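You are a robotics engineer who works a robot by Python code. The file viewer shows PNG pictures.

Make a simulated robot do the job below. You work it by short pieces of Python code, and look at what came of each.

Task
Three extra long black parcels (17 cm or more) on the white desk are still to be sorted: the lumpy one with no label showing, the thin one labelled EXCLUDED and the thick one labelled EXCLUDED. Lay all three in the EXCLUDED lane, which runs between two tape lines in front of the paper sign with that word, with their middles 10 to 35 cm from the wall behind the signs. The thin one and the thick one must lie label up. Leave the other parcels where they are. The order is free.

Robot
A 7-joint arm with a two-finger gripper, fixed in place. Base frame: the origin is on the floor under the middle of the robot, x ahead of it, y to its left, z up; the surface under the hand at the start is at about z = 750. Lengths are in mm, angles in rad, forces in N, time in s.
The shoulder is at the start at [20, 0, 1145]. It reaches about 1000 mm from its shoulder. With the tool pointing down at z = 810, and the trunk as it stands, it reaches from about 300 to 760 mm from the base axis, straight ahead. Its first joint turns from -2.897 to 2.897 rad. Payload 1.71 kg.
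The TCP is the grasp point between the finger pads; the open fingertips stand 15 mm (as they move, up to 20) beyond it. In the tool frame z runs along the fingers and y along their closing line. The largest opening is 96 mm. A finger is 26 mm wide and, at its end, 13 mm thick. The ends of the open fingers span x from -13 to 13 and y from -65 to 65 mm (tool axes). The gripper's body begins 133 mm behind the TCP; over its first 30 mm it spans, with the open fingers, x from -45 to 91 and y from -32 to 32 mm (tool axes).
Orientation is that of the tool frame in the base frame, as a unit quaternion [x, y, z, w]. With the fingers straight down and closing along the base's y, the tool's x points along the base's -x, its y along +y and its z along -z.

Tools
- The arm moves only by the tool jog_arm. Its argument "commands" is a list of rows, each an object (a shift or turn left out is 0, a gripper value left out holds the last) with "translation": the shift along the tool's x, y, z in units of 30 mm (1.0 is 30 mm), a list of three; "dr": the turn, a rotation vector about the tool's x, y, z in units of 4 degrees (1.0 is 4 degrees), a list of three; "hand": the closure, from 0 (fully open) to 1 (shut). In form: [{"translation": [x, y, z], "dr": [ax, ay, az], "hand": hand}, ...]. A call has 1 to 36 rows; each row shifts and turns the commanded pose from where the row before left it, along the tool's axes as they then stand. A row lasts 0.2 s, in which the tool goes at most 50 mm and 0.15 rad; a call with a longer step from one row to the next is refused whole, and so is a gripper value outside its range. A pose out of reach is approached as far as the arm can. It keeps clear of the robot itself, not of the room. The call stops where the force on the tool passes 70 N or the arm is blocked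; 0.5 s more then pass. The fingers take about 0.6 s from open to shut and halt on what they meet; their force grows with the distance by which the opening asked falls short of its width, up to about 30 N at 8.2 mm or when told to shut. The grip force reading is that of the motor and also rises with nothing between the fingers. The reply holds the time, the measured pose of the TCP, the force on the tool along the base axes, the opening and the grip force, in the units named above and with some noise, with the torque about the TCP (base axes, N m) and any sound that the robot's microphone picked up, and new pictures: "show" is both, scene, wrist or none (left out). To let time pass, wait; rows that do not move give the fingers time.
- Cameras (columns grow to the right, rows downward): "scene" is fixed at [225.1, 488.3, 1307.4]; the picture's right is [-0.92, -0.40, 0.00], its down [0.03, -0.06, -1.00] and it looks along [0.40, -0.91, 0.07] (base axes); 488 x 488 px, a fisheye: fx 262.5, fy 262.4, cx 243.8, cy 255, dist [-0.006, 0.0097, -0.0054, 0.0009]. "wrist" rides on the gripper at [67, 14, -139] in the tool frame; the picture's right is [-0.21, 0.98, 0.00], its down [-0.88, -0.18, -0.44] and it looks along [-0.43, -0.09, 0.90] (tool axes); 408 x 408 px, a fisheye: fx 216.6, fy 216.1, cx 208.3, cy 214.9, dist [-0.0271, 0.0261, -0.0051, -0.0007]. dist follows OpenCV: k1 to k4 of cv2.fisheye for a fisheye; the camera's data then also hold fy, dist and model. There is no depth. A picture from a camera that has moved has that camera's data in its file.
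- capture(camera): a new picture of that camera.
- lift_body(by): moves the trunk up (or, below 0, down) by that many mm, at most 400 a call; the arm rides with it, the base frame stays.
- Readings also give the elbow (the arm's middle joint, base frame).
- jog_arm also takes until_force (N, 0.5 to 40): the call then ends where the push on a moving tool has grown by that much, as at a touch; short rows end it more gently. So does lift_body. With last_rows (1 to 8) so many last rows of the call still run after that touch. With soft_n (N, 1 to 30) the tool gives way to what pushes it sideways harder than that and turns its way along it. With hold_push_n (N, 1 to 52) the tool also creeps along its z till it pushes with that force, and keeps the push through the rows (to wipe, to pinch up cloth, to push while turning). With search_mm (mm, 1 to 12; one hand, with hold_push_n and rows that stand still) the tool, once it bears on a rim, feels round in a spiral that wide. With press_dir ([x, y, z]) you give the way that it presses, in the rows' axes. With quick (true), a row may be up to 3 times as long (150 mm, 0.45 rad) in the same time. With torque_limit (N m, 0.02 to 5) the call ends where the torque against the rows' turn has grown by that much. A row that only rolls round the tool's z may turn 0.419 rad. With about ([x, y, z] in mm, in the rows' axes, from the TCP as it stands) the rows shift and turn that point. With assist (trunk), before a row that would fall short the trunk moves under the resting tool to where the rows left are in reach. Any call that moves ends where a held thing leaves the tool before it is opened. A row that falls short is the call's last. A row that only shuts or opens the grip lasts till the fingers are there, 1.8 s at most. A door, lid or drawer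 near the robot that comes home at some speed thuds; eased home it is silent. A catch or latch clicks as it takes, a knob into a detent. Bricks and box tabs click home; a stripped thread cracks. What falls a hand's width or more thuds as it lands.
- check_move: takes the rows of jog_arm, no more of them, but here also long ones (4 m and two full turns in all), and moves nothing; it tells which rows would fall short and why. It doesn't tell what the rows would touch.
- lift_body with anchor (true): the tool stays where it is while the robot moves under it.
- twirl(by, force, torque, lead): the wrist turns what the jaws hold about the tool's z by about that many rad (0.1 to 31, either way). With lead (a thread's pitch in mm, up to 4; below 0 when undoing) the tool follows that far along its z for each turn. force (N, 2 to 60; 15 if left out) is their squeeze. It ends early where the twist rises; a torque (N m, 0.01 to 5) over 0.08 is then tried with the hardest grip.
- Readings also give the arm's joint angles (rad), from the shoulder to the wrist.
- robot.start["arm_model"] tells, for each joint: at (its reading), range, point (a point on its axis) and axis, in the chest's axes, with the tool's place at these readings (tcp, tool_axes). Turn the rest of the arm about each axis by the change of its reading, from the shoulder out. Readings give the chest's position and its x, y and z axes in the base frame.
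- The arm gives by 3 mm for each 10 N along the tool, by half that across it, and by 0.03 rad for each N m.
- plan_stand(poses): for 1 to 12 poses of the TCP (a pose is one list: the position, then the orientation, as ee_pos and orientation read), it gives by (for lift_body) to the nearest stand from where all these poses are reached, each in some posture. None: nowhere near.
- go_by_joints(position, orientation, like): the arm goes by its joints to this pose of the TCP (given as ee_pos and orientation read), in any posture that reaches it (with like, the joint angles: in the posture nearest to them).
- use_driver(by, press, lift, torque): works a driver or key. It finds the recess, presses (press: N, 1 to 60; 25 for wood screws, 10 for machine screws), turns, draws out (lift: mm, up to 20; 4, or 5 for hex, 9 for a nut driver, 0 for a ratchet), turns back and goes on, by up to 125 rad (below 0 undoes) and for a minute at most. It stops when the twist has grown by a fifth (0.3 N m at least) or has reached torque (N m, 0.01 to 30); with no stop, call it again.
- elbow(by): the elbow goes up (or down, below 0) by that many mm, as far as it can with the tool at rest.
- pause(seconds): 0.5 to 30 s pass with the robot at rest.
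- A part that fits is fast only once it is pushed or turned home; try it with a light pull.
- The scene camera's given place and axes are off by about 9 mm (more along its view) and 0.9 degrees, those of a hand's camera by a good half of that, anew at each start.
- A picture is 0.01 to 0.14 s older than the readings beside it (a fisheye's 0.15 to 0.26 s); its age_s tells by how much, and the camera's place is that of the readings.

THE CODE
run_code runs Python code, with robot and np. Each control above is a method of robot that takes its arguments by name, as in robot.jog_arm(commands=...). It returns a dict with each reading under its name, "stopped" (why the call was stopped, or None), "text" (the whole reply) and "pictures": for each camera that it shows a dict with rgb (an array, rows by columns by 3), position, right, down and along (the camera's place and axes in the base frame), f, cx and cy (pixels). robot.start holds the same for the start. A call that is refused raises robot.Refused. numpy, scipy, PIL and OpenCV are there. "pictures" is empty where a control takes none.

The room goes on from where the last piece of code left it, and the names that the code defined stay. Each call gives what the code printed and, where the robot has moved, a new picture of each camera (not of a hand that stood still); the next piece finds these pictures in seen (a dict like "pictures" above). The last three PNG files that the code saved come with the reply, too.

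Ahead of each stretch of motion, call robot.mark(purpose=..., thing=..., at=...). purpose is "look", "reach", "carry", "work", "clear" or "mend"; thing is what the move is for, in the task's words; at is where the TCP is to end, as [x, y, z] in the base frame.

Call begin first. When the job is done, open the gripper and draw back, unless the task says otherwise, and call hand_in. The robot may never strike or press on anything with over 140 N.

Request:
begin()

```text
The code runs in /workdir/runs/start0.
time: 0.0
ee_pos: [508.5, -316.5, 1027.8]
orientation: [0.001, 1.0, -0.001, -0.001]
contact_force: [0.4, 0.5, 0.3]
wrist_torque: [0.02, 0.0, -0.02]
gripper_width: 96.0
finger_force: 0.0
joint angles: [0.785, 0.632, 0.284, 1.552, -0.195, 0.972, -0.443]
elbow: [215.8, -182.2, 1447.5]
trunk travel left (down, up): [-224.0, 161.0]
chest position: [19.2, 0.2, 1145.0]
chest axes: [[0.9999, 0.0001, -0.0166], [-0.0001, 1.0, 0.0], [0.0166, 0.0, 0.9999]]
at 0 s; pictures: scene, wrist
```

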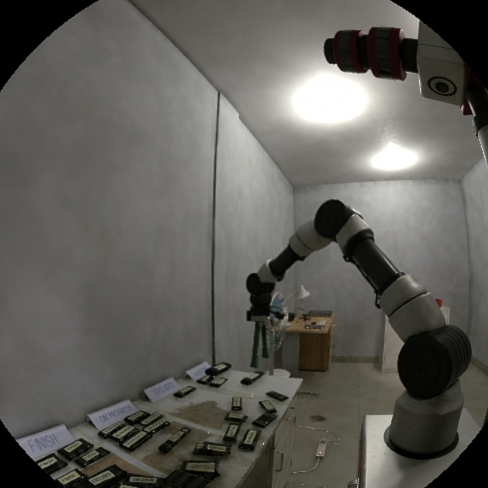

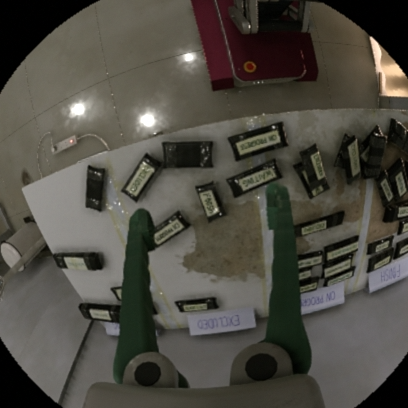

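```python
import numpy as np, cv2
from PIL import Image
s=robot.start
print({k:v for k,v in s.items() if k not in('pictures',)})
for c,p in s['pictures'].items():
    print(c,{k:v for k,v in p.items() if k!='rgb'})
    Image.fromarray(p['rgb']).resize((p['rgb'].shape[1]*3,p['rgb'].shape[0]*3),Image.LANCZOS).save(f'{c}0.png')
```

```text
{'stopped': None, 'text': 'time: 0.0\nee_pos: [508.5, -316.5, 1027.8]\norientation: [0.001, 1.0, -0.001, -0.001]\ncontact_force: [0.4, 0.5, 0.3]\nwrist_torque: [0.02, 0.0, -0.02]\ngripper_width: 96.0\nfinger_force: 0.0\njoint angles: [0.785, 0.632, 0.284, 1.552, -0.195, 0.972, -0.443]\nelbow: [215.8, -182.2, 1447.5]\ntrunk travel left (down, up): [-224.0, 161.0]\nchest position: [19.2, 0.2, 1145.0]\nchest axes: [[0.9999, 0.0001, -0.0166], [-0.0001, 1.0, 0.0], [0.0166, 0.0, 0.9999]]', 'time': 0.0, 'ee_pos': [508.5, -316.5, 1027.8], 'orientation': [0.001, 1.0, -0.001, -0.001], 'contact_force': [0.4, 0.5, 0.3], 'wrist_torque': [0.02, 0.0, -0.02], 'gripper_width': 96.0, 'finger_force': 0.0, 'joint angles': [0.785, 0.632, 0.284, 1.552, -0.195, 0.972, -0.443], 'elbow': [215.8, -182.2, 1447.5], 'trunk travel left (down, up)': [-224.0, 161.0], 'chest position': [19.2, 0.2, 1145.0], 'chest axes': [[0.9999, 0.0001, -0.0166], [-0.0001, 1.0, 0.0], [0.0166, 0.0, 0.9999]], 'arm_model': {'at': [0.7847, 0.63251, 0.28466, 1.55142, -0.19548, 0.97267, -0.44279], 'range': [[-2.86234, 2.86234], [-1.46608, 2.05949], [-2.56563, 2.56563], [0.03491, 2.56563], [-2.86234, 2.86234], [-2.00713, 2.00713], [-3.00197, 3.00197]], 'point': [[3.8, 0.0, -168.9], [0.9, 0.0, 0.5], [49.8, -50.4, 98.7], [193.0, -181.5, 306.5], [290.5, -235.9, 280.1], [465.6, -317.6, 156.4], [467.8, -317.8, 86.5]], 'axis': [[0.0166, 0.0, -0.9999], [0.7066, 0.7076, 0.0117], [0.4048, -0.4177, 0.8134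], [0.515, 0.8392, 0.1746], [0.7633, -0.3563, -0.539], [0.4295, 0.903, 0.0112], [0.0309, -0.0023, -0.9995]], 'slides': [False, False, False, False, False, False, False], 'tcp': [473.5, -318.2, -100.5], 'tool_axes': [[-0.9995, 0.0013, -0.0309], [0.0014, 1.0, -0.0022], [0.0309, -0.0023, -0.9995]]}}
scene {'position': array([ 225.1,  488.3, 1307.4]), 'right': array([-0.9165, -0.4   ,  0.    ]), 'down': array([ 0.028 , -0.0642, -0.9975]), 'along': array([ 0.399 , -0.9143,  0.0701]), 'f': 262.5, 'cx': 243.8, 'cy': 255.0, 'fy': 262.4, 'dist': array([-0.006 ,  0.0097, -0.0054,  0.0009]), 'model': 'fisheye', 'age_s': 0.196}
wrist {'position': array([ 440.1, -303.3, 1168.5]), 'right': array([ 0.2068,  0.9784, -0.0026]), 'down': array([ 0.8783, -0.1845,  0.4412]), 'along': array([ 0.4311, -0.0935, -0.8974]), 'f': 216.6, 'cx': 208.3, 'cy': 214.9, 'fy': 216.1, 'dist': array([-0.0271,  0.0261, -0.0051, -0.0007]), 'model': 'fisheye', 'age_s': 0.236}
at 0 s; pictures: scene0.png, wrist0.png
```

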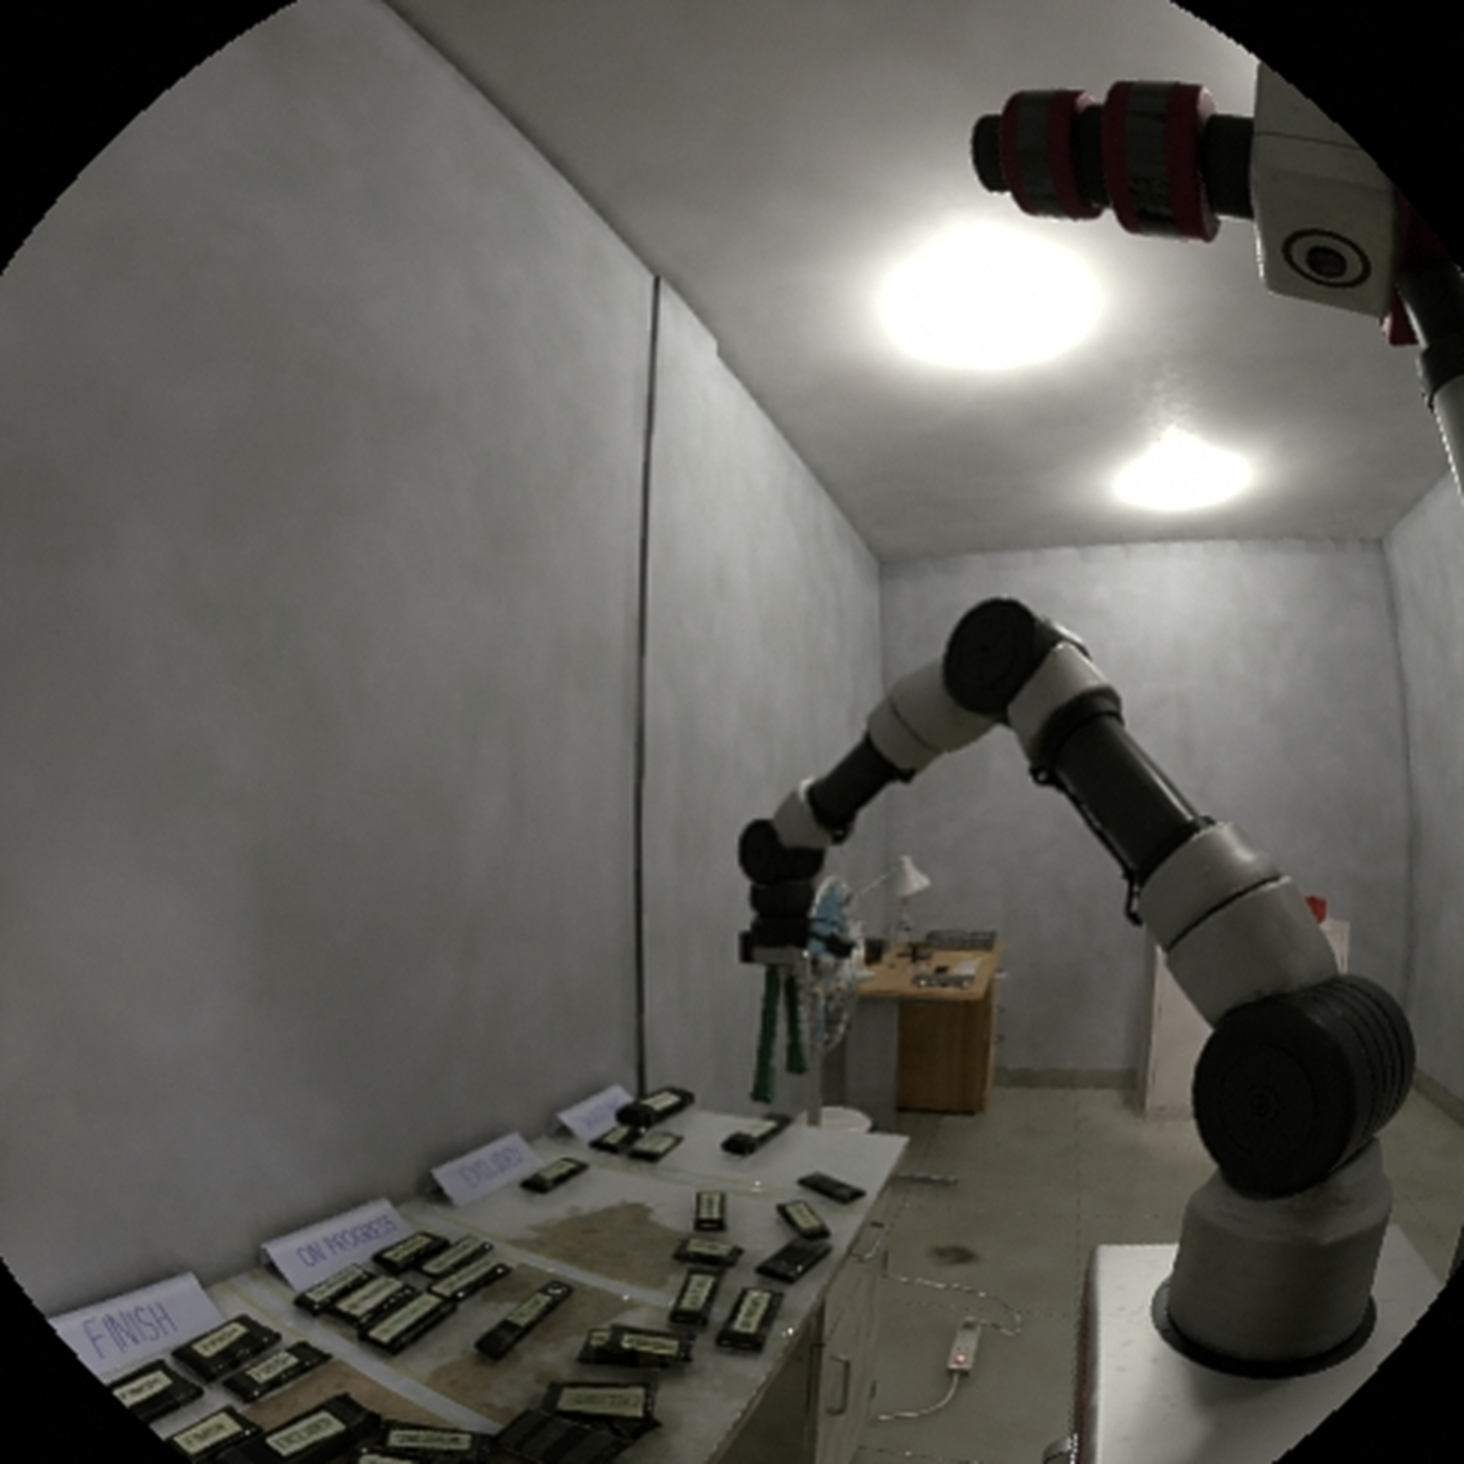

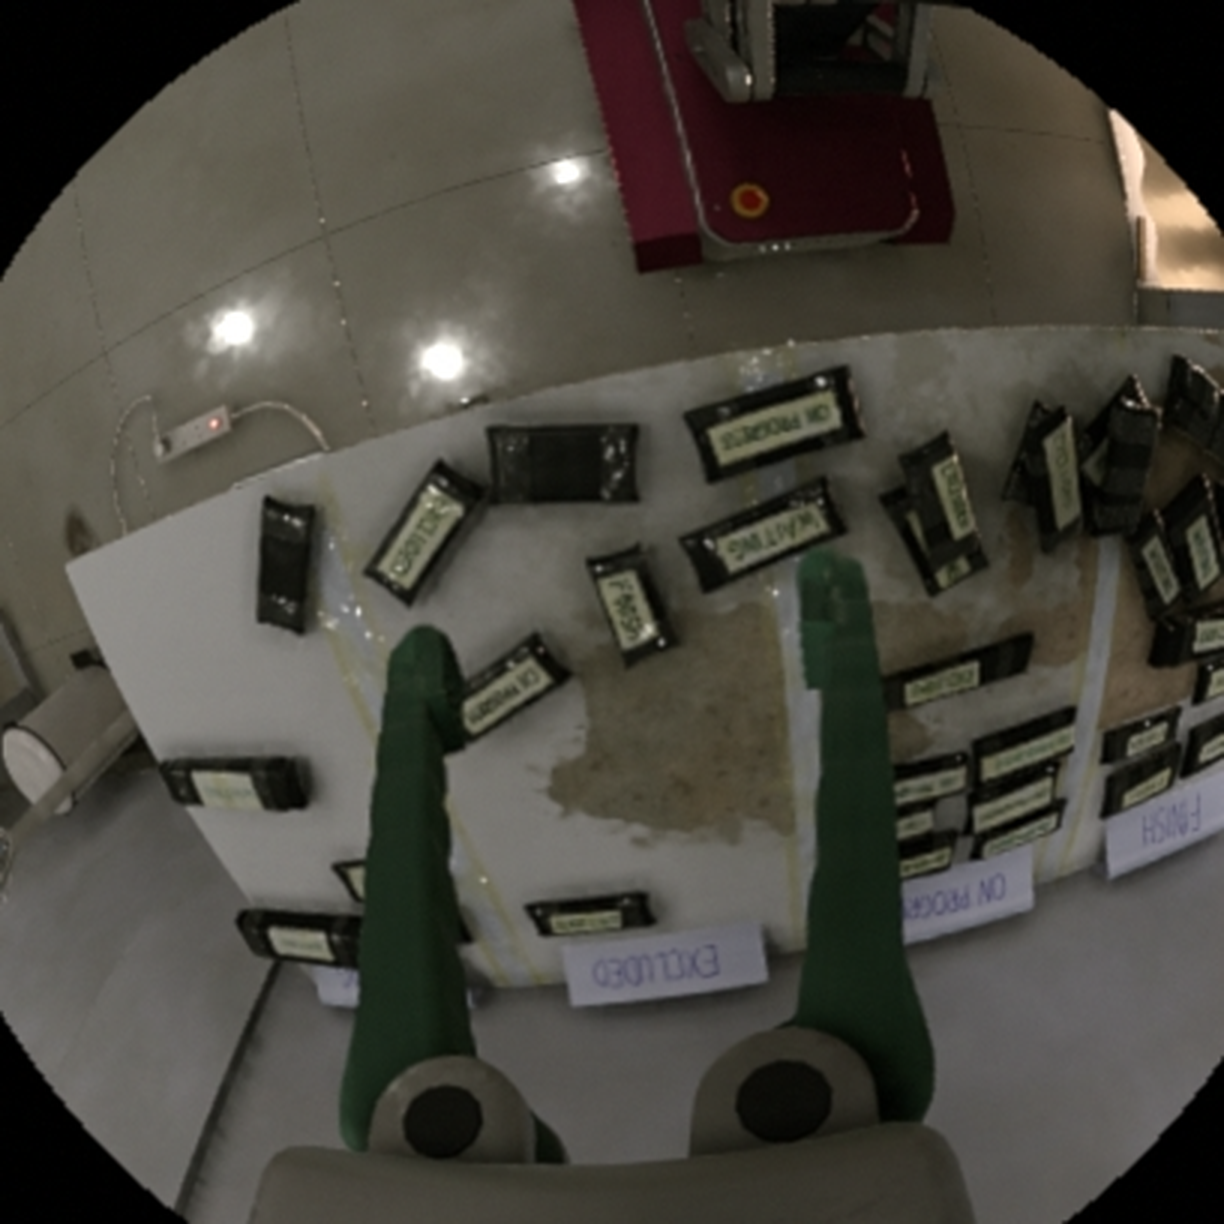

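```python
from scipy.spatial.transform import Rotation as Rot
from PIL import ImageDraw
def proj(p,P):
    P=np.asarray(P,float); d=P-p['position']
    X=d@p['right'];Y=d@p['down'];Z=d@p['along']
    r=np.hypot(X,Y); th=np.arctan2(r,Z); k=p['dist']
    td=th*(1+k[0]*th**2+k[1]*th**4+k[2]*th**6+k[3]*th**8)
    sc=td/np.maximum(r,1e-9)
    return np.stack([p['cx']+p['f']*X*sc,p['cy']+p['fy']*Y*sc],-1)
def ray(p,u,v):
    x=(u-p['cx'])/p['f'];y=(v-p['cy'])/p['fy'];td=np.hypot(x,y);th=td;k=p['dist']
    for _ in range(20):
        th=td/(1+k[0]*th**2+k[1]*th**4+k[2]*th**6+k[3]*th**8)
    sc=np.sin(th)/max(td,1e-9)
    return p['right']*x*sc+p['down']*y*sc+p['along']*np.cos(th)
def hit(p,u,v,z=750):
    d=ray(p,u,v);return p['position']+d*(z-p['position'][2])/d[2]
def avg(cam,n=8):
    ps=[robot.capture(camera=cam)['pictures'][cam] for _ in range(n)]
    p=dict(ps[-1]);p['rgb']=np.mean([q['rgb'].astype(np.float32) for q in ps],0)
    for k in('position','right','down','along'): p[k]=np.mean([q[k] for q in ps],0)
    return p
def ortho(p,xr,yr,z=750,s=1.0,name=None,gam=0.7,grid=50):
    # up = +x, left = +y
    xs=np.arange(xr[1],xr[0],-1/s);ys=np.arange(yr[1],yr[0],-1/s)
    Y,X=np.meshgrid(ys,xs);uv=proj(p,np.stack([X,Y,np.full_like(X,z)],-1)).astype(np.float32)
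    im=cv2.remap(p['rgb'].astype(np.float32),uv[...,0],uv[...,1],cv2.INTER_CUBIC)
    im=(np.clip(im/255,0,1)**gam*255).astype(np.uint8)
    I=Image.fromarray(im);D=ImageDraw.Draw(I,'RGBA')
    if grid:
        for x in range(int(np.ceil(xr[0]/grid)*grid),int(xr[1]),grid):
            r=(xr[1]-x)*s;D.line([(0,r),(I.width,r)],fill=(0,255,255,50));D.text((2,r),str(x),fill=(255,255,0,255))
        for y in range(int(np.ceil(yr[0]/grid)*grid),int(yr[1]),grid):
            c=(yr[1]-y)*s;D.line([(c,0),(c,I.height)],fill=(0,255,255,50));D.text((c+2,2),str(y),fill=(255,255,0,255))
    if name:I.save(name)
    return I
def crop(p,box,s,name,gam=0.7):
    im=p['rgb'].astype(np.float32)[box[1]:box[3],box[0]:box[2]]
    im=cv2.resize(im,None,fx=s,fy=s,interpolation=cv2.INTER_CUBIC)
    Image.fromarray((np.clip(im/255,0,1)**gam*255).astype(np.uint8)).save(name)
S0=avg('scene');W0=avg('wrist')
ortho(S0,(300,1100),(-900,600),s=1,name='a.png')
ortho(W0,(300,1100),(-900,600),s=1,name='b.png')
crop(S0,(10,380,260,488),6,'c.png')
```

```text
at 0 s; pictures: a.png, b.png, c.png
```

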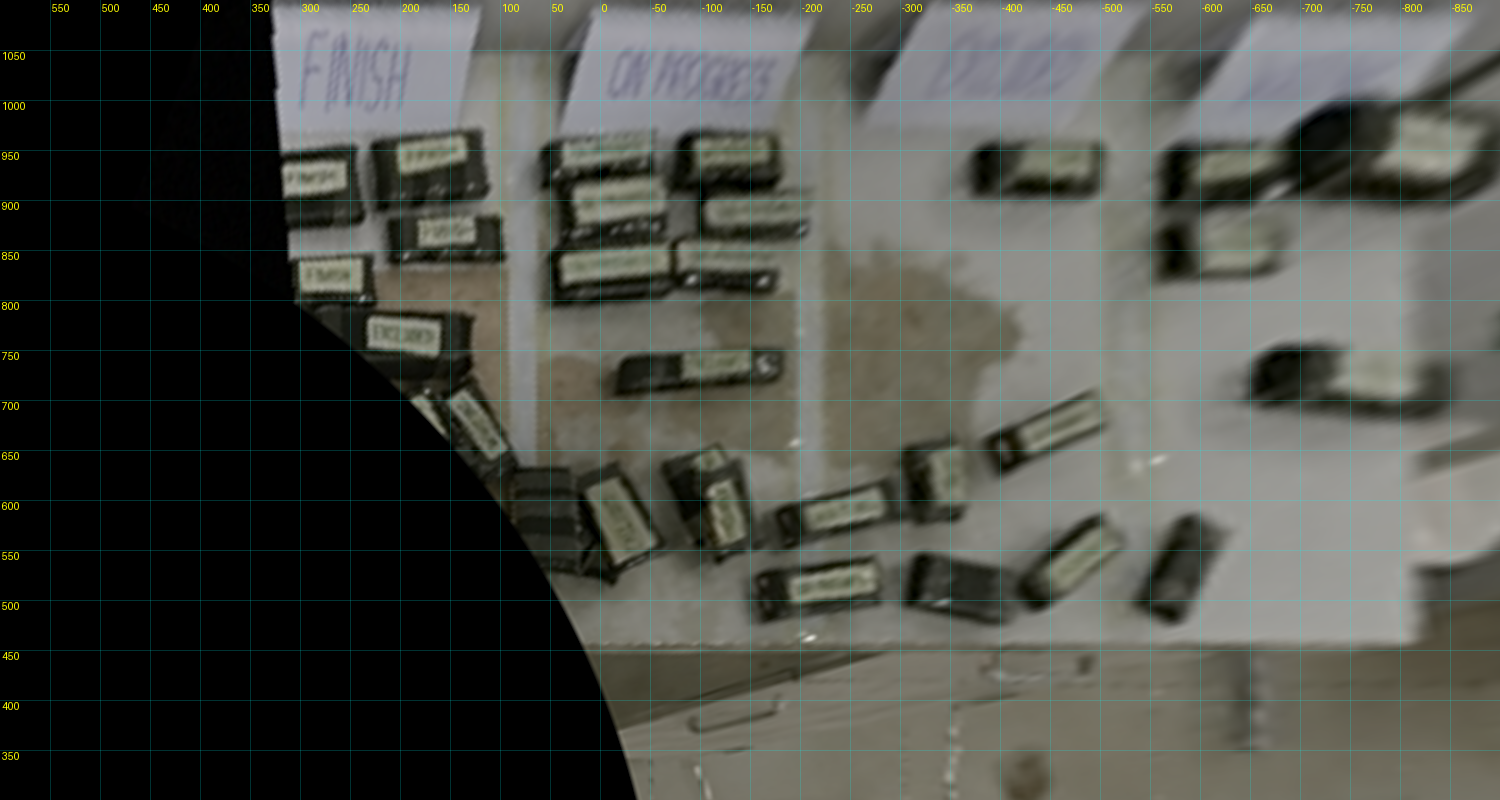

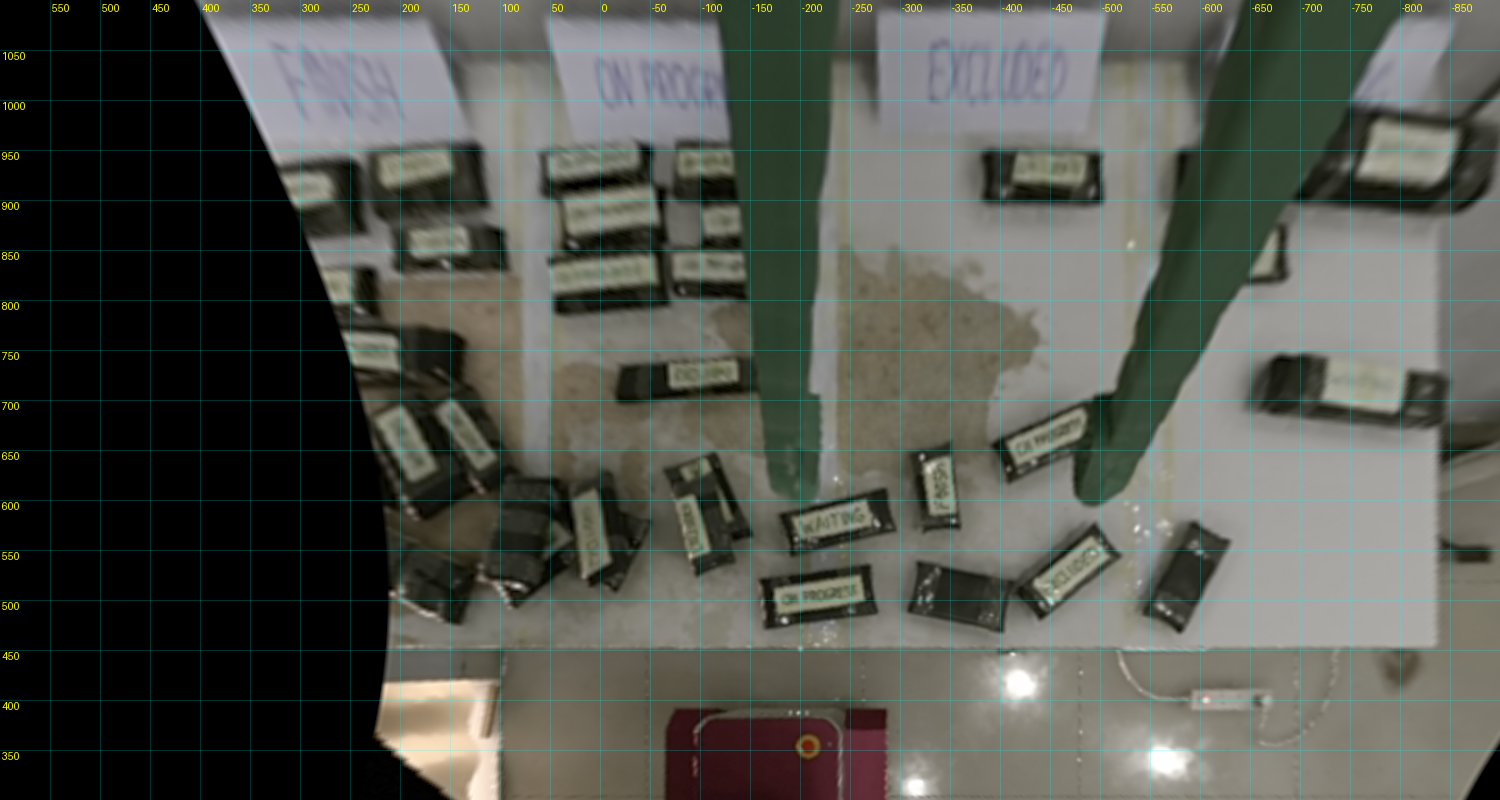

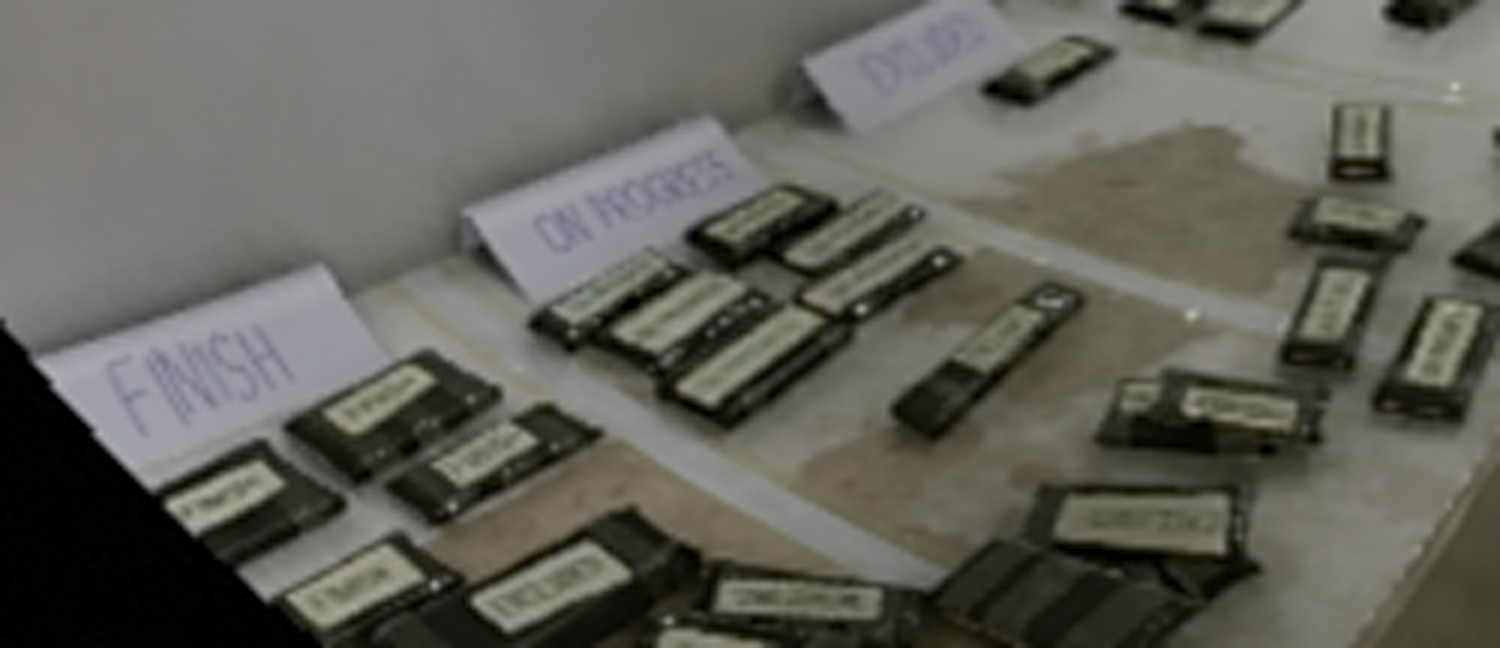

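```python
def Rtool(yaw,tilt):
    # yaw: heading (deg) toward which the fingers lean (tool -x); tilt from vertical (deg)
    R0=np.array([[-1,0,0],[0,1,0],[0,0,-1.]])
    return (Rot.from_euler('z',yaw,degrees=True)*Rot.from_euler('y',-tilt,degrees=True)).as_matrix()@R0
def quat(R): return Rot.from_matrix(R).as_quat().tolist()
print(Rtool(0,20))
for pos,yaw,t in [((725,-100,770),90,0),((725,-100,770),90,10),((725,-100,770),90,15),((725,-100,770),-90,15),((750,-275,770),0,0),((750,-275,770),0,10),((770,-275,770),0,15),((780,-360,775),0,20),((780,-360,775),0,25),((790,-450,775),0,25),((790,-450,775),0,35),((790,-450,775),-20,30),((750,220,775),90,25),((750,220,775),90,30)]:
    r=robot.plan_stand(poses=[list(pos)+quat(Rtool(yaw,t))]);print(pos,yaw,t,r['text'])
crop(W0,(280,100,408,260),8,'a.png',0.6)
crop(W0,(40,230,170,340),8,'b.png',1.0)
crop(S0,(150,415,210,465),16,'c.png',0.6)
```

```text
[[-0.93969262  0.          0.34202014]
 [ 0.          1.          0.        ]
 [-0.34202014  0.         -0.93969262]]
(725, -100, 770) 90 0 by: None
(725, -100, 770) 90 10 by: None
(725, -100, 770) 90 15 by: None
(725, -100, 770) -90 15 by: -100.0
(750, -275, 770) 0 0 by: None
(750, -275, 770) 0 10 by: None
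(770, -275, 770) 0 15 by: None
(780, -360, 775) 0 20 by: None
(780, -360, 775) 0 25 by: None
(790, -450, 775) 0 25 by: None
(790, -450, 775) 0 35 by: None
(790, -450, 775) -20 30 by: None
(750, 220, 775) 90 25 by: None
(750, 220, 775) 90 30 by: None
at 0 s; pictures: scene, wrist, a.png, b.png, c.png
```

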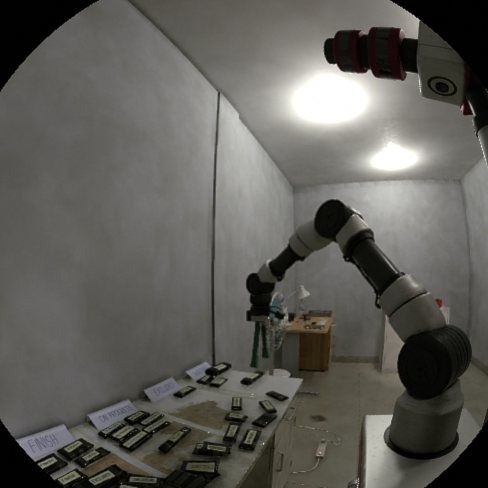

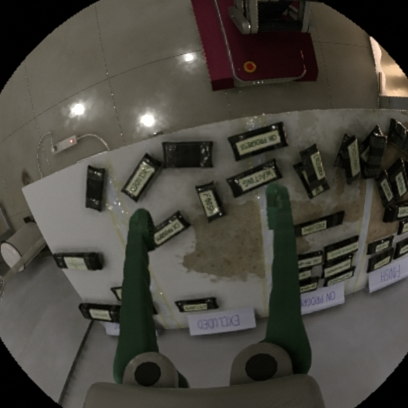

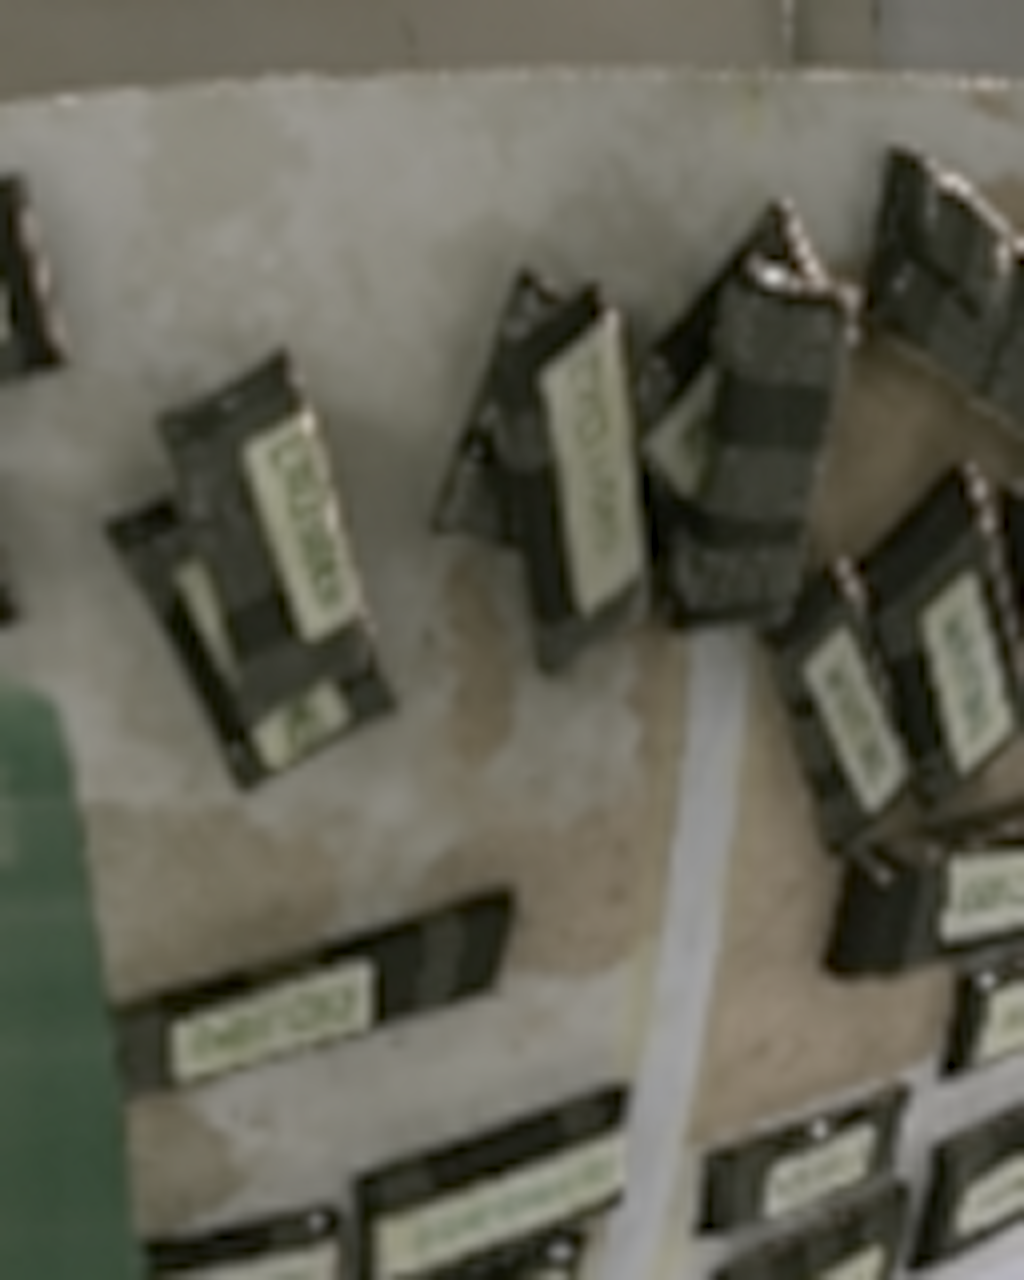

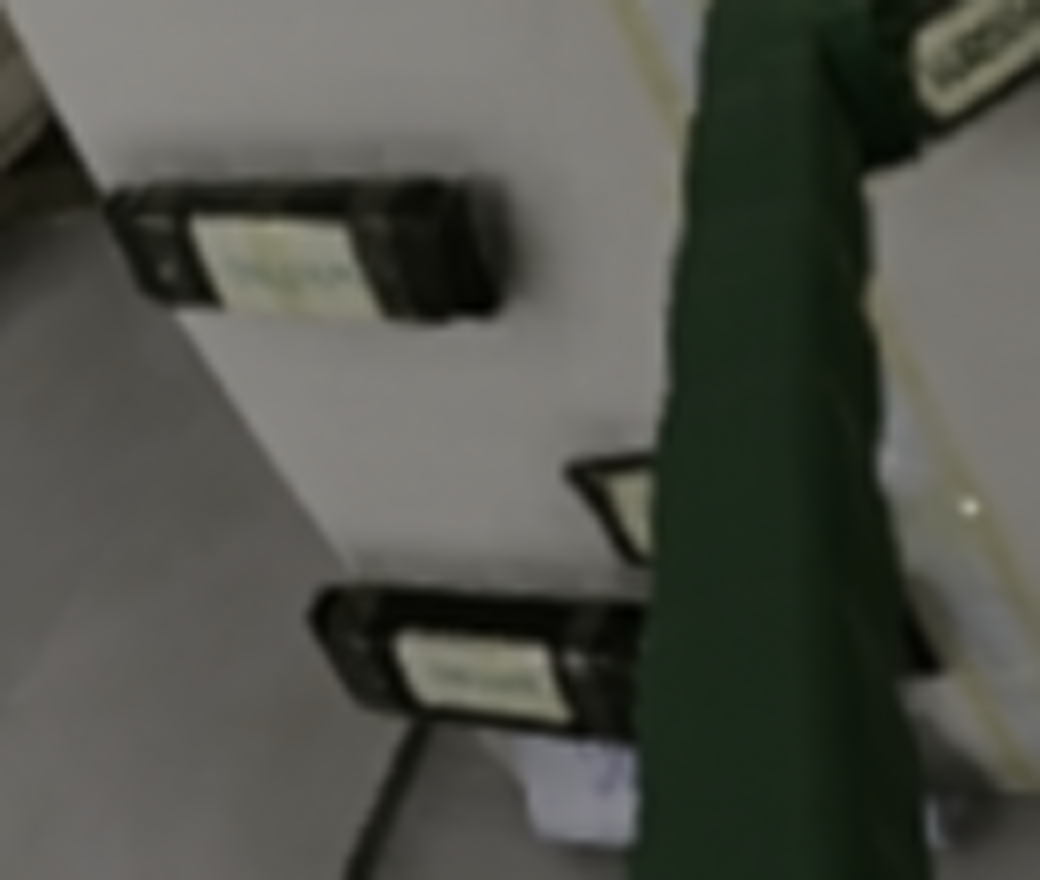

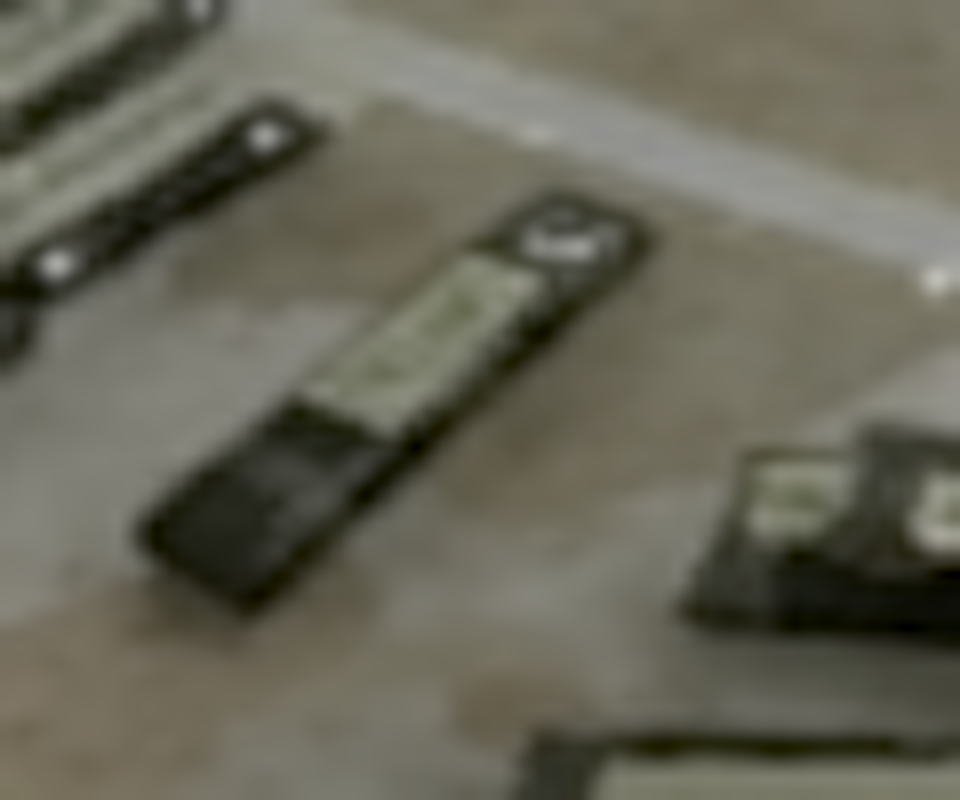

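```python
from scipy.optimize import least_squares
am=robot.start['arm_model']
q0=np.array(am['at']);PT=np.array(am['point']);AX=np.array(am['axis']);AX/=np.linalg.norm(AX,axis=1)[:,None];RG=np.array(am['range'])
TCP0=np.array(am['tcp']);TA=np.array(am['tool_axes']).T
CA=np.array(robot.start['chest axes']).T;CP=np.array(robot.start['chest position'])
def fk(q,dz=0,pts=False):
    R=np.eye(3);t=np.zeros(3);out=[]
    for i in range(7):
        out.append(CA@(R@PT[i]+t)+CP+[0,0,dz])
        Ri=Rot.from_rotvec(AX[i]*(q[i]-q0[i])).as_matrix()
        t=R@(PT[i]-Ri@PT[i])+t;R=R@Ri
    P=CA@(R@TCP0+t)+CP+[0,0,dz]
    return (P,CA@R@TA,np.array(out)) if pts else (P,CA@R@TA)
print(fk(q0,pts=True))
for q4 in(0.035,0.2,0.3,0.4,0.5,0.6,0.8,1.0):
    q=q0.copy();q[3]=q4;P,R,o=fk(q,pts=True);print(q4,np.linalg.norm(o[5]-o[1]),np.linalg.norm(P-o[5]))
cur=dict(P=np.array(robot.start['ee_pos']),R=Rot.from_quat(robot.start['orientation']).as_matrix())
def row(P0,R0,P1,R1,hand=None):
    d=dict(translation=(R0.T@(np.array(P1)-P0)/30).tolist(),dr=(Rot.from_matrix(R0.T@R1).as_rotvec(degrees=True)/4).tolist())
    if hand is not None:d['hand']=float(hand)
    return d
def chk(wps):
    P,R=cur['P'],cur['R'];rows=[]
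    for P1,R1 in wps:
        rows.append(row(P,R,P1,R1));P,R=np.array(P1,float),R1
    return robot.check_move(commands=rows)['text']
for pos,yaw,t in [((725,-100,770),90,0),((725,-100,770),-90,0),((725,-100,770),-90,25),((750,-275,770),0,15),((780,-360,775),0,30),((790,-450,775),0,40)]:
    print(pos,yaw,t,chk([(pos,Rtool(yaw,t))]))
```

```text
(array([ 491.01617, -317.95265, 1036.64995]), array([[-0.99991312,  0.00126334,  0.01430544],
       [ 0.00120005,  1.00000014, -0.00229691],
       [-0.01430521, -0.00222302, -0.99991299]]), array([[ 2.01958800e+01,  2.00380000e-01,  9.76053810e+02],
       [ 2.01082100e+01,  2.00090000e-01,  1.14548501e+03],
       [ 7.06384800e+01, -5.01950200e+01,  1.24286345e+03],
       [ 2.17286750e+02, -1.81280700e+02,  1.44826555e+03],
       [ 3.14344200e+02, -2.35670950e+02,  1.42024969e+03],
       [ 4.87381440e+02, -3.17353440e+02,  1.29365540e+03],
       [ 4.88420900e+02, -3.17553220e+02,  1.22372587e+03]]))
0.035 741.1998082474081 257.02777067448534
0.2 743.9949759175812 257.028137782247
0.3 743.2443755218513 257.028426772123
0.4 740.6501703372799 257.02875458157905
0.5 736.2189979546287 257.0291104299423
0.6 729.9621973920841 257.02948275584725
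0.8 712.0404400636447 257.03022931019507
1.0 687.0686397829594 257.0309027858382
(725, -100, 770) 90 0 every row is in reach
(725, -100, 770) -90 0 every row is in reach
(725, -100, 770) -90 25 every row is in reach
(750, -275, 770) 0 15 every row is in reach
(780, -360, 775) 0 30 every row is in reach
(790, -450, 775) 0 40 would fall short: row 1 (row 1: the arm is stretched; short by 44.0 mm and 0.07 rad; no clear posture reaches the last pose from here; with assist the robot looks for a place from which the rows are in reach)
at 0 s; pictures: scene, wrist
```

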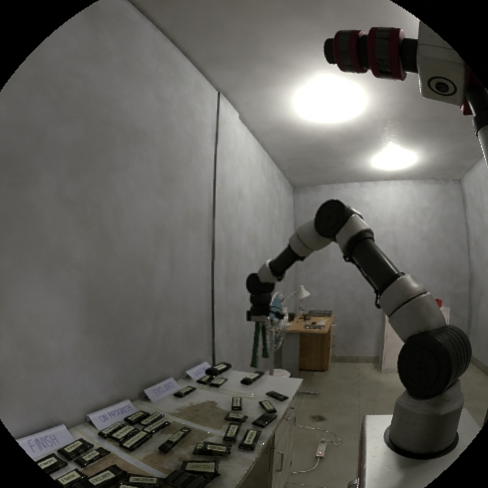

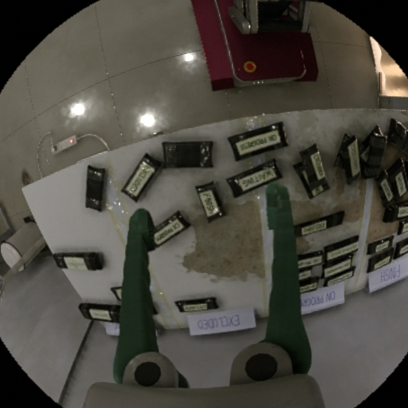

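```python
from scipy.spatial.transform import Slerp
def upd(r):
    cur['P']=np.array(r['ee_pos'],float);cur['R']=Rot.from_quat(r['orientation']).as_matrix();cur['r']=r
    return r
def path_rows(wps,hand=None,h0=None,vmax=42,wmax=0.13,blend=40,ease=True):
    Ps=[cur['P']]+[np.array(w[0],float) for w in wps];Rs=[cur['R']]+[w[1] for w in wps]
    L=[0]
    for i in range(len(wps)):
        a=Rot.from_matrix(Rs[i].T@Rs[i+1]).magnitude()
        L.append(L[-1]+max(np.linalg.norm(Ps[i+1]-Ps[i]),a/wmax*vmax,1e-3))
    L=np.array(L);Ps=np.array(Ps);sl=Slerp(L,Rot.from_matrix(Rs))
    def at(s):
        b=min(blend,s,L[-1]-s) if len(wps)>1 else 0
        ss=np.clip(s+np.linspace(-b,b,11),0,L[-1])
        return np.array([np.interp(ss,L,Ps[:,k]).mean() for k in range(3)]),sl(ss).mean().as_matrix()
    n=1
    while True:
        w=np.ones(n)
        if ease:
            w=np.minimum(1,np.minimum(np.arange(n)+1,np.arange(n)[::-1]+1)/2.6)
        if w.sum()*vmax>=L[-1]:break
        n+=1
    ss=np.minimum(np.cumsum(w)/w.sum()*L[-1],L[-1])
    P,R=cur['P'],cur['R'];rows=[]
    for i,s_ in enumerate(ss):
        P1,R1=at(s_)
        rows.append(row(P,R,P1,R1,hand));P,R=P1,R1
    return rows
def go(wps,hand=None,vmax=42,wmax=0.13,blend=40,ease=True,**kw):
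    rows=path_rows(wps,hand,vmax=vmax,wmax=wmax,blend=blend,ease=ease)
    c=robot.check_move(commands=rows)['text']
    if 'every row is in reach' not in c:
        print('NOT MOVED',c);return None
    r=upd(robot.jog_arm(commands=rows,**kw));print(len(rows),'rows\n',r['text']);return r
print(proj(S0,cur['P']+[[0,55,-15],[0,-55,-15]])*3)
robot.mark(purpose='reach',thing='thin parcel labelled EXCLUDED',at=[720,-95,772])
r=go([((715,-95,1010),Rtool(93,8))])
W1=avg('wrist')
ortho(W1,(400,1100),(-600,800),s=1.1,name='a.png')
crop(W1,(0,0,408,408),3,'b.png')
```

```text
[[ 769.56495709 1097.22756759]
 [ 802.832487   1067.80766554]]
15 rows
 time: 4.0
ee_pos: [715.5, -95.4, 1010.4]
orientation: [0.724, -0.686, -0.054, -0.046]
contact_force: [0.7, 0.5, -0.1]
wrist_torque: [0.0, -0.04, 0.02]
gripper_width: 96.0
finger_force: 0.1
joint angles: [0.44, 1.051, 0.658, 0.888, -0.431, 1.34, -1.59]
elbow: [357.7, -132.3, 1323.6]
joints allow a turn about the tool's z of: [4.887, -1.571]
trunk travel left (down, up): [-224.0, 161.0]
chest position: [19.4, 0.2, 1145.0]
chest axes: [[0.9999, 0.0001, -0.0168], [-0.0001, 1.0, 0.0], [0.0168, 0.0, 0.9999]]
at 4 s; pictures: scene, wrist, a.png, b.png
```

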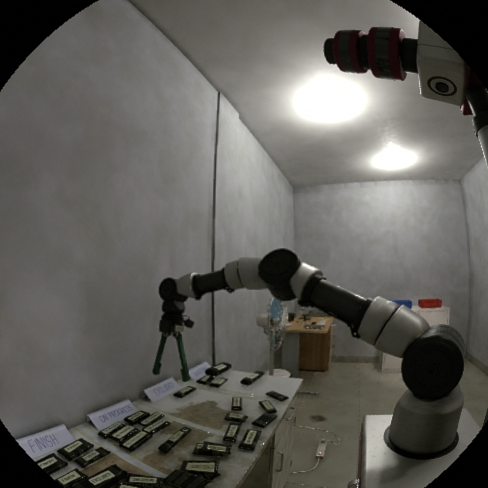

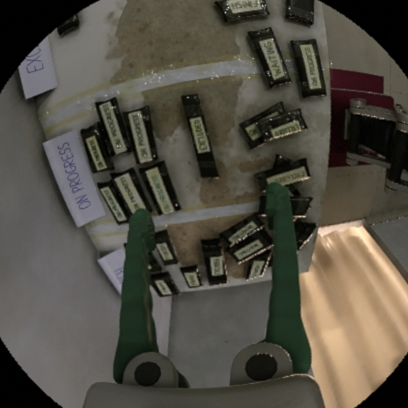

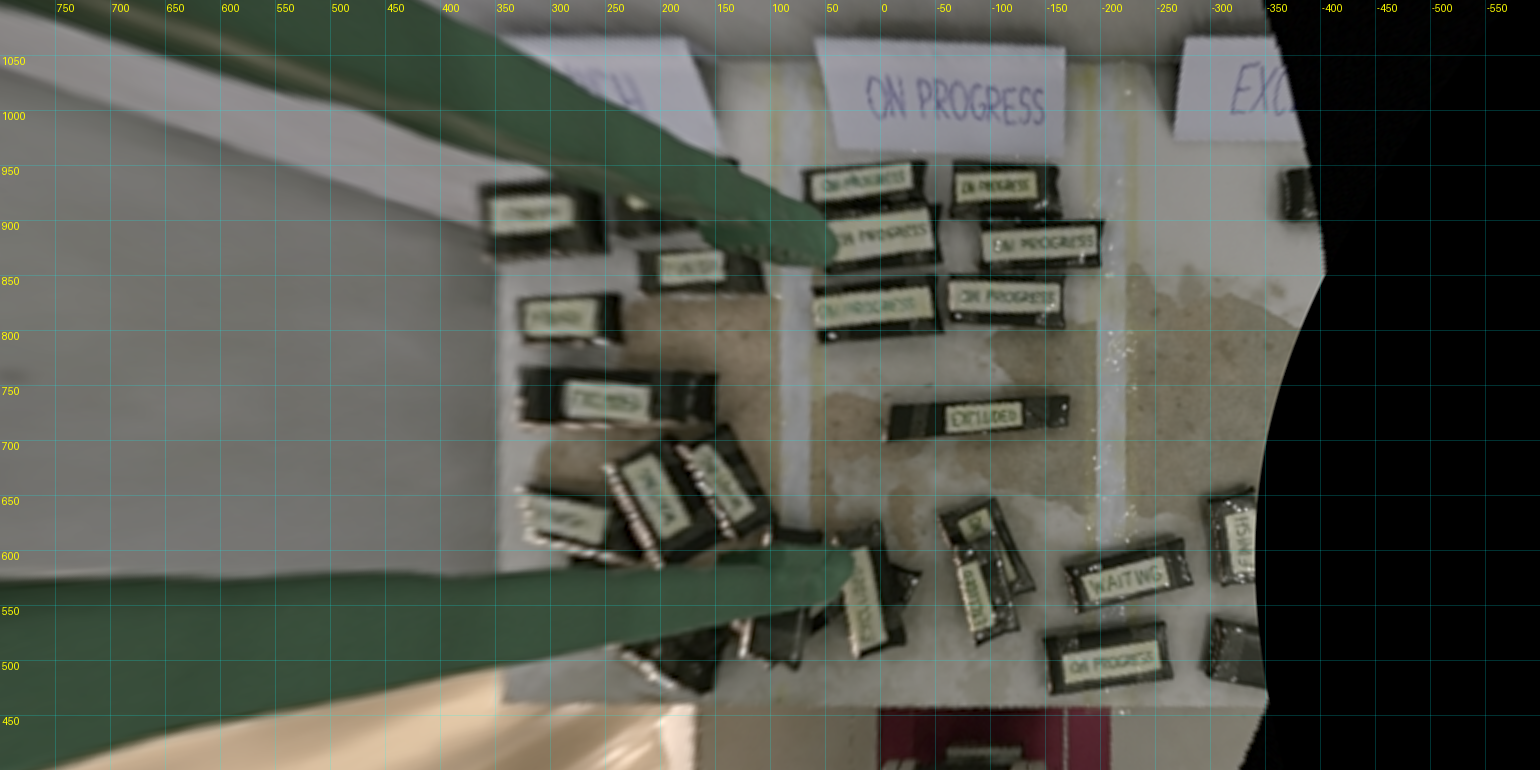

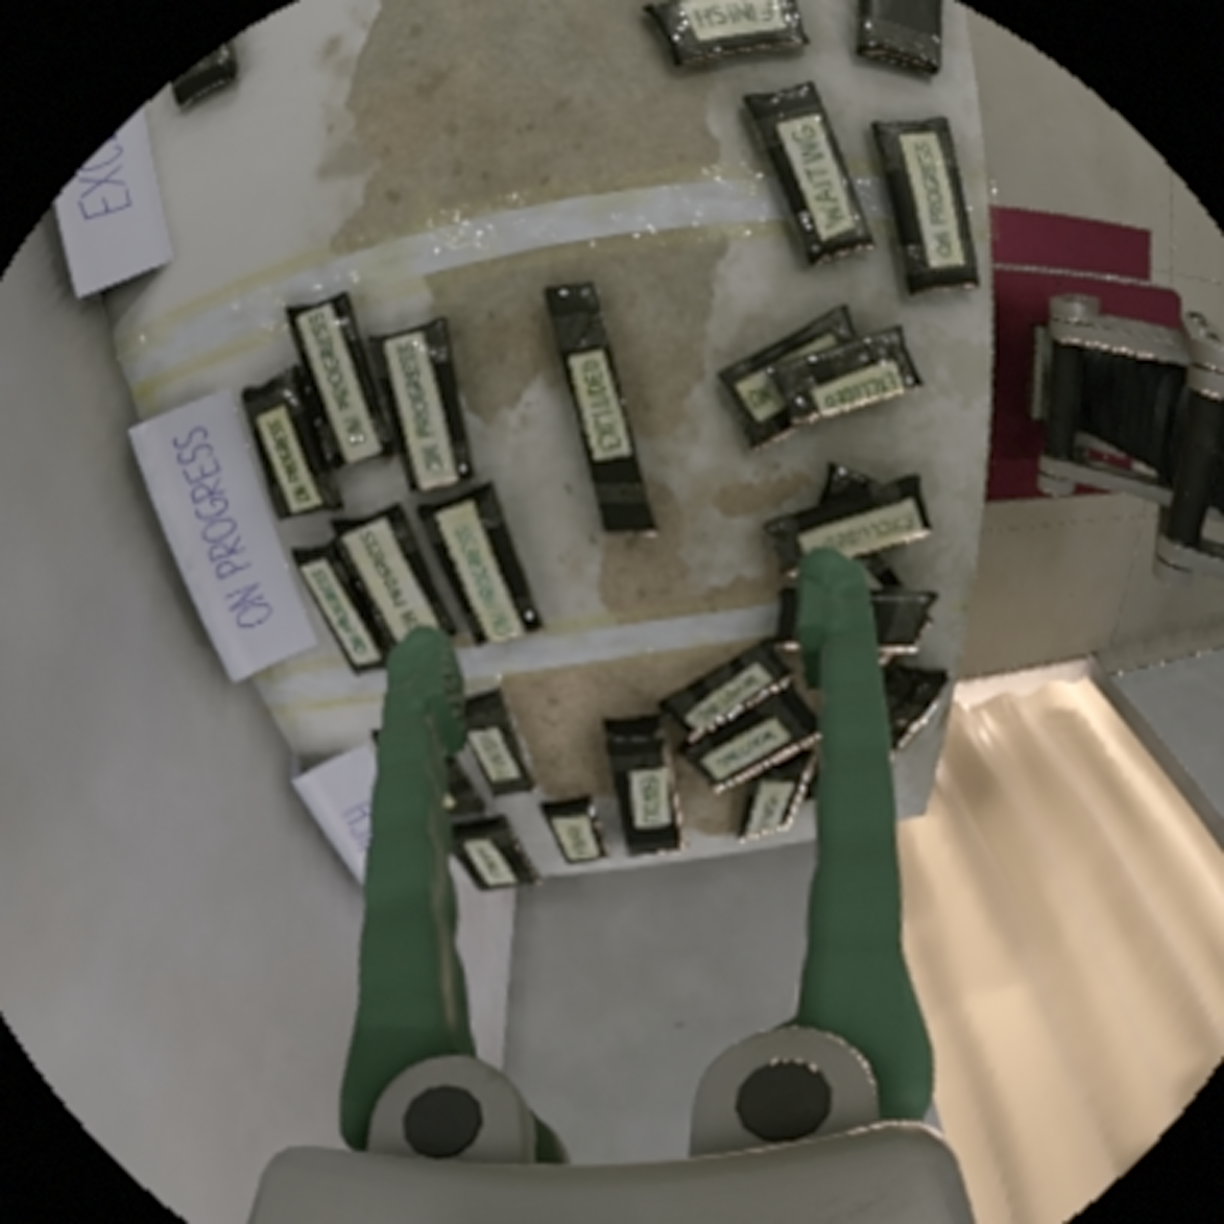

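```python
def snap(n=8):
    p=avg('wrist',n);p['P']=cur['P'].copy();p['R']=cur['R'].copy();return p
W0['P']=np.array(robot.start['ee_pos']);W0['R']=Rot.from_quat(robot.start['orientation']).as_matrix()
W1['P']=cur['P'].copy();W1['R']=cur['R'].copy()
S1=avg('scene')
r=upd(robot.lift_body(by=-125));print(r['text'])
W2=snap();S2=avg('scene')
ortho(W2,(400,1100),(-400,400),s=1.8,name='a.png')
crop(W2,(0,0,408,408),3,'b.png')
```

```text
time: 6.3
ee_pos: [713.8, -96.5, 887.9]
orientation: [0.724, -0.686, -0.053, -0.047]
contact_force: [0.8, 0.3, 0.1]
wrist_torque: [-0.01, 0.02, 0.0]
gripper_width: 96.0
finger_force: 0.0
joint angles: [0.443, 1.058, 0.679, 0.878, -0.45, 1.351, -1.583]
elbow: [359.3, -134.9, 1191.8]
trunk travel left (down, up): [-99.0, 286.0]
chest position: [17.5, 0.0, 1019.5]
chest axes: [[0.9999, 0.0001, -0.0166], [-0.0001, 1.0, 0.0], [0.0166, 0.0, 0.9999]]
at 6 s; pictures: scene, wrist, a.png, b.png
```

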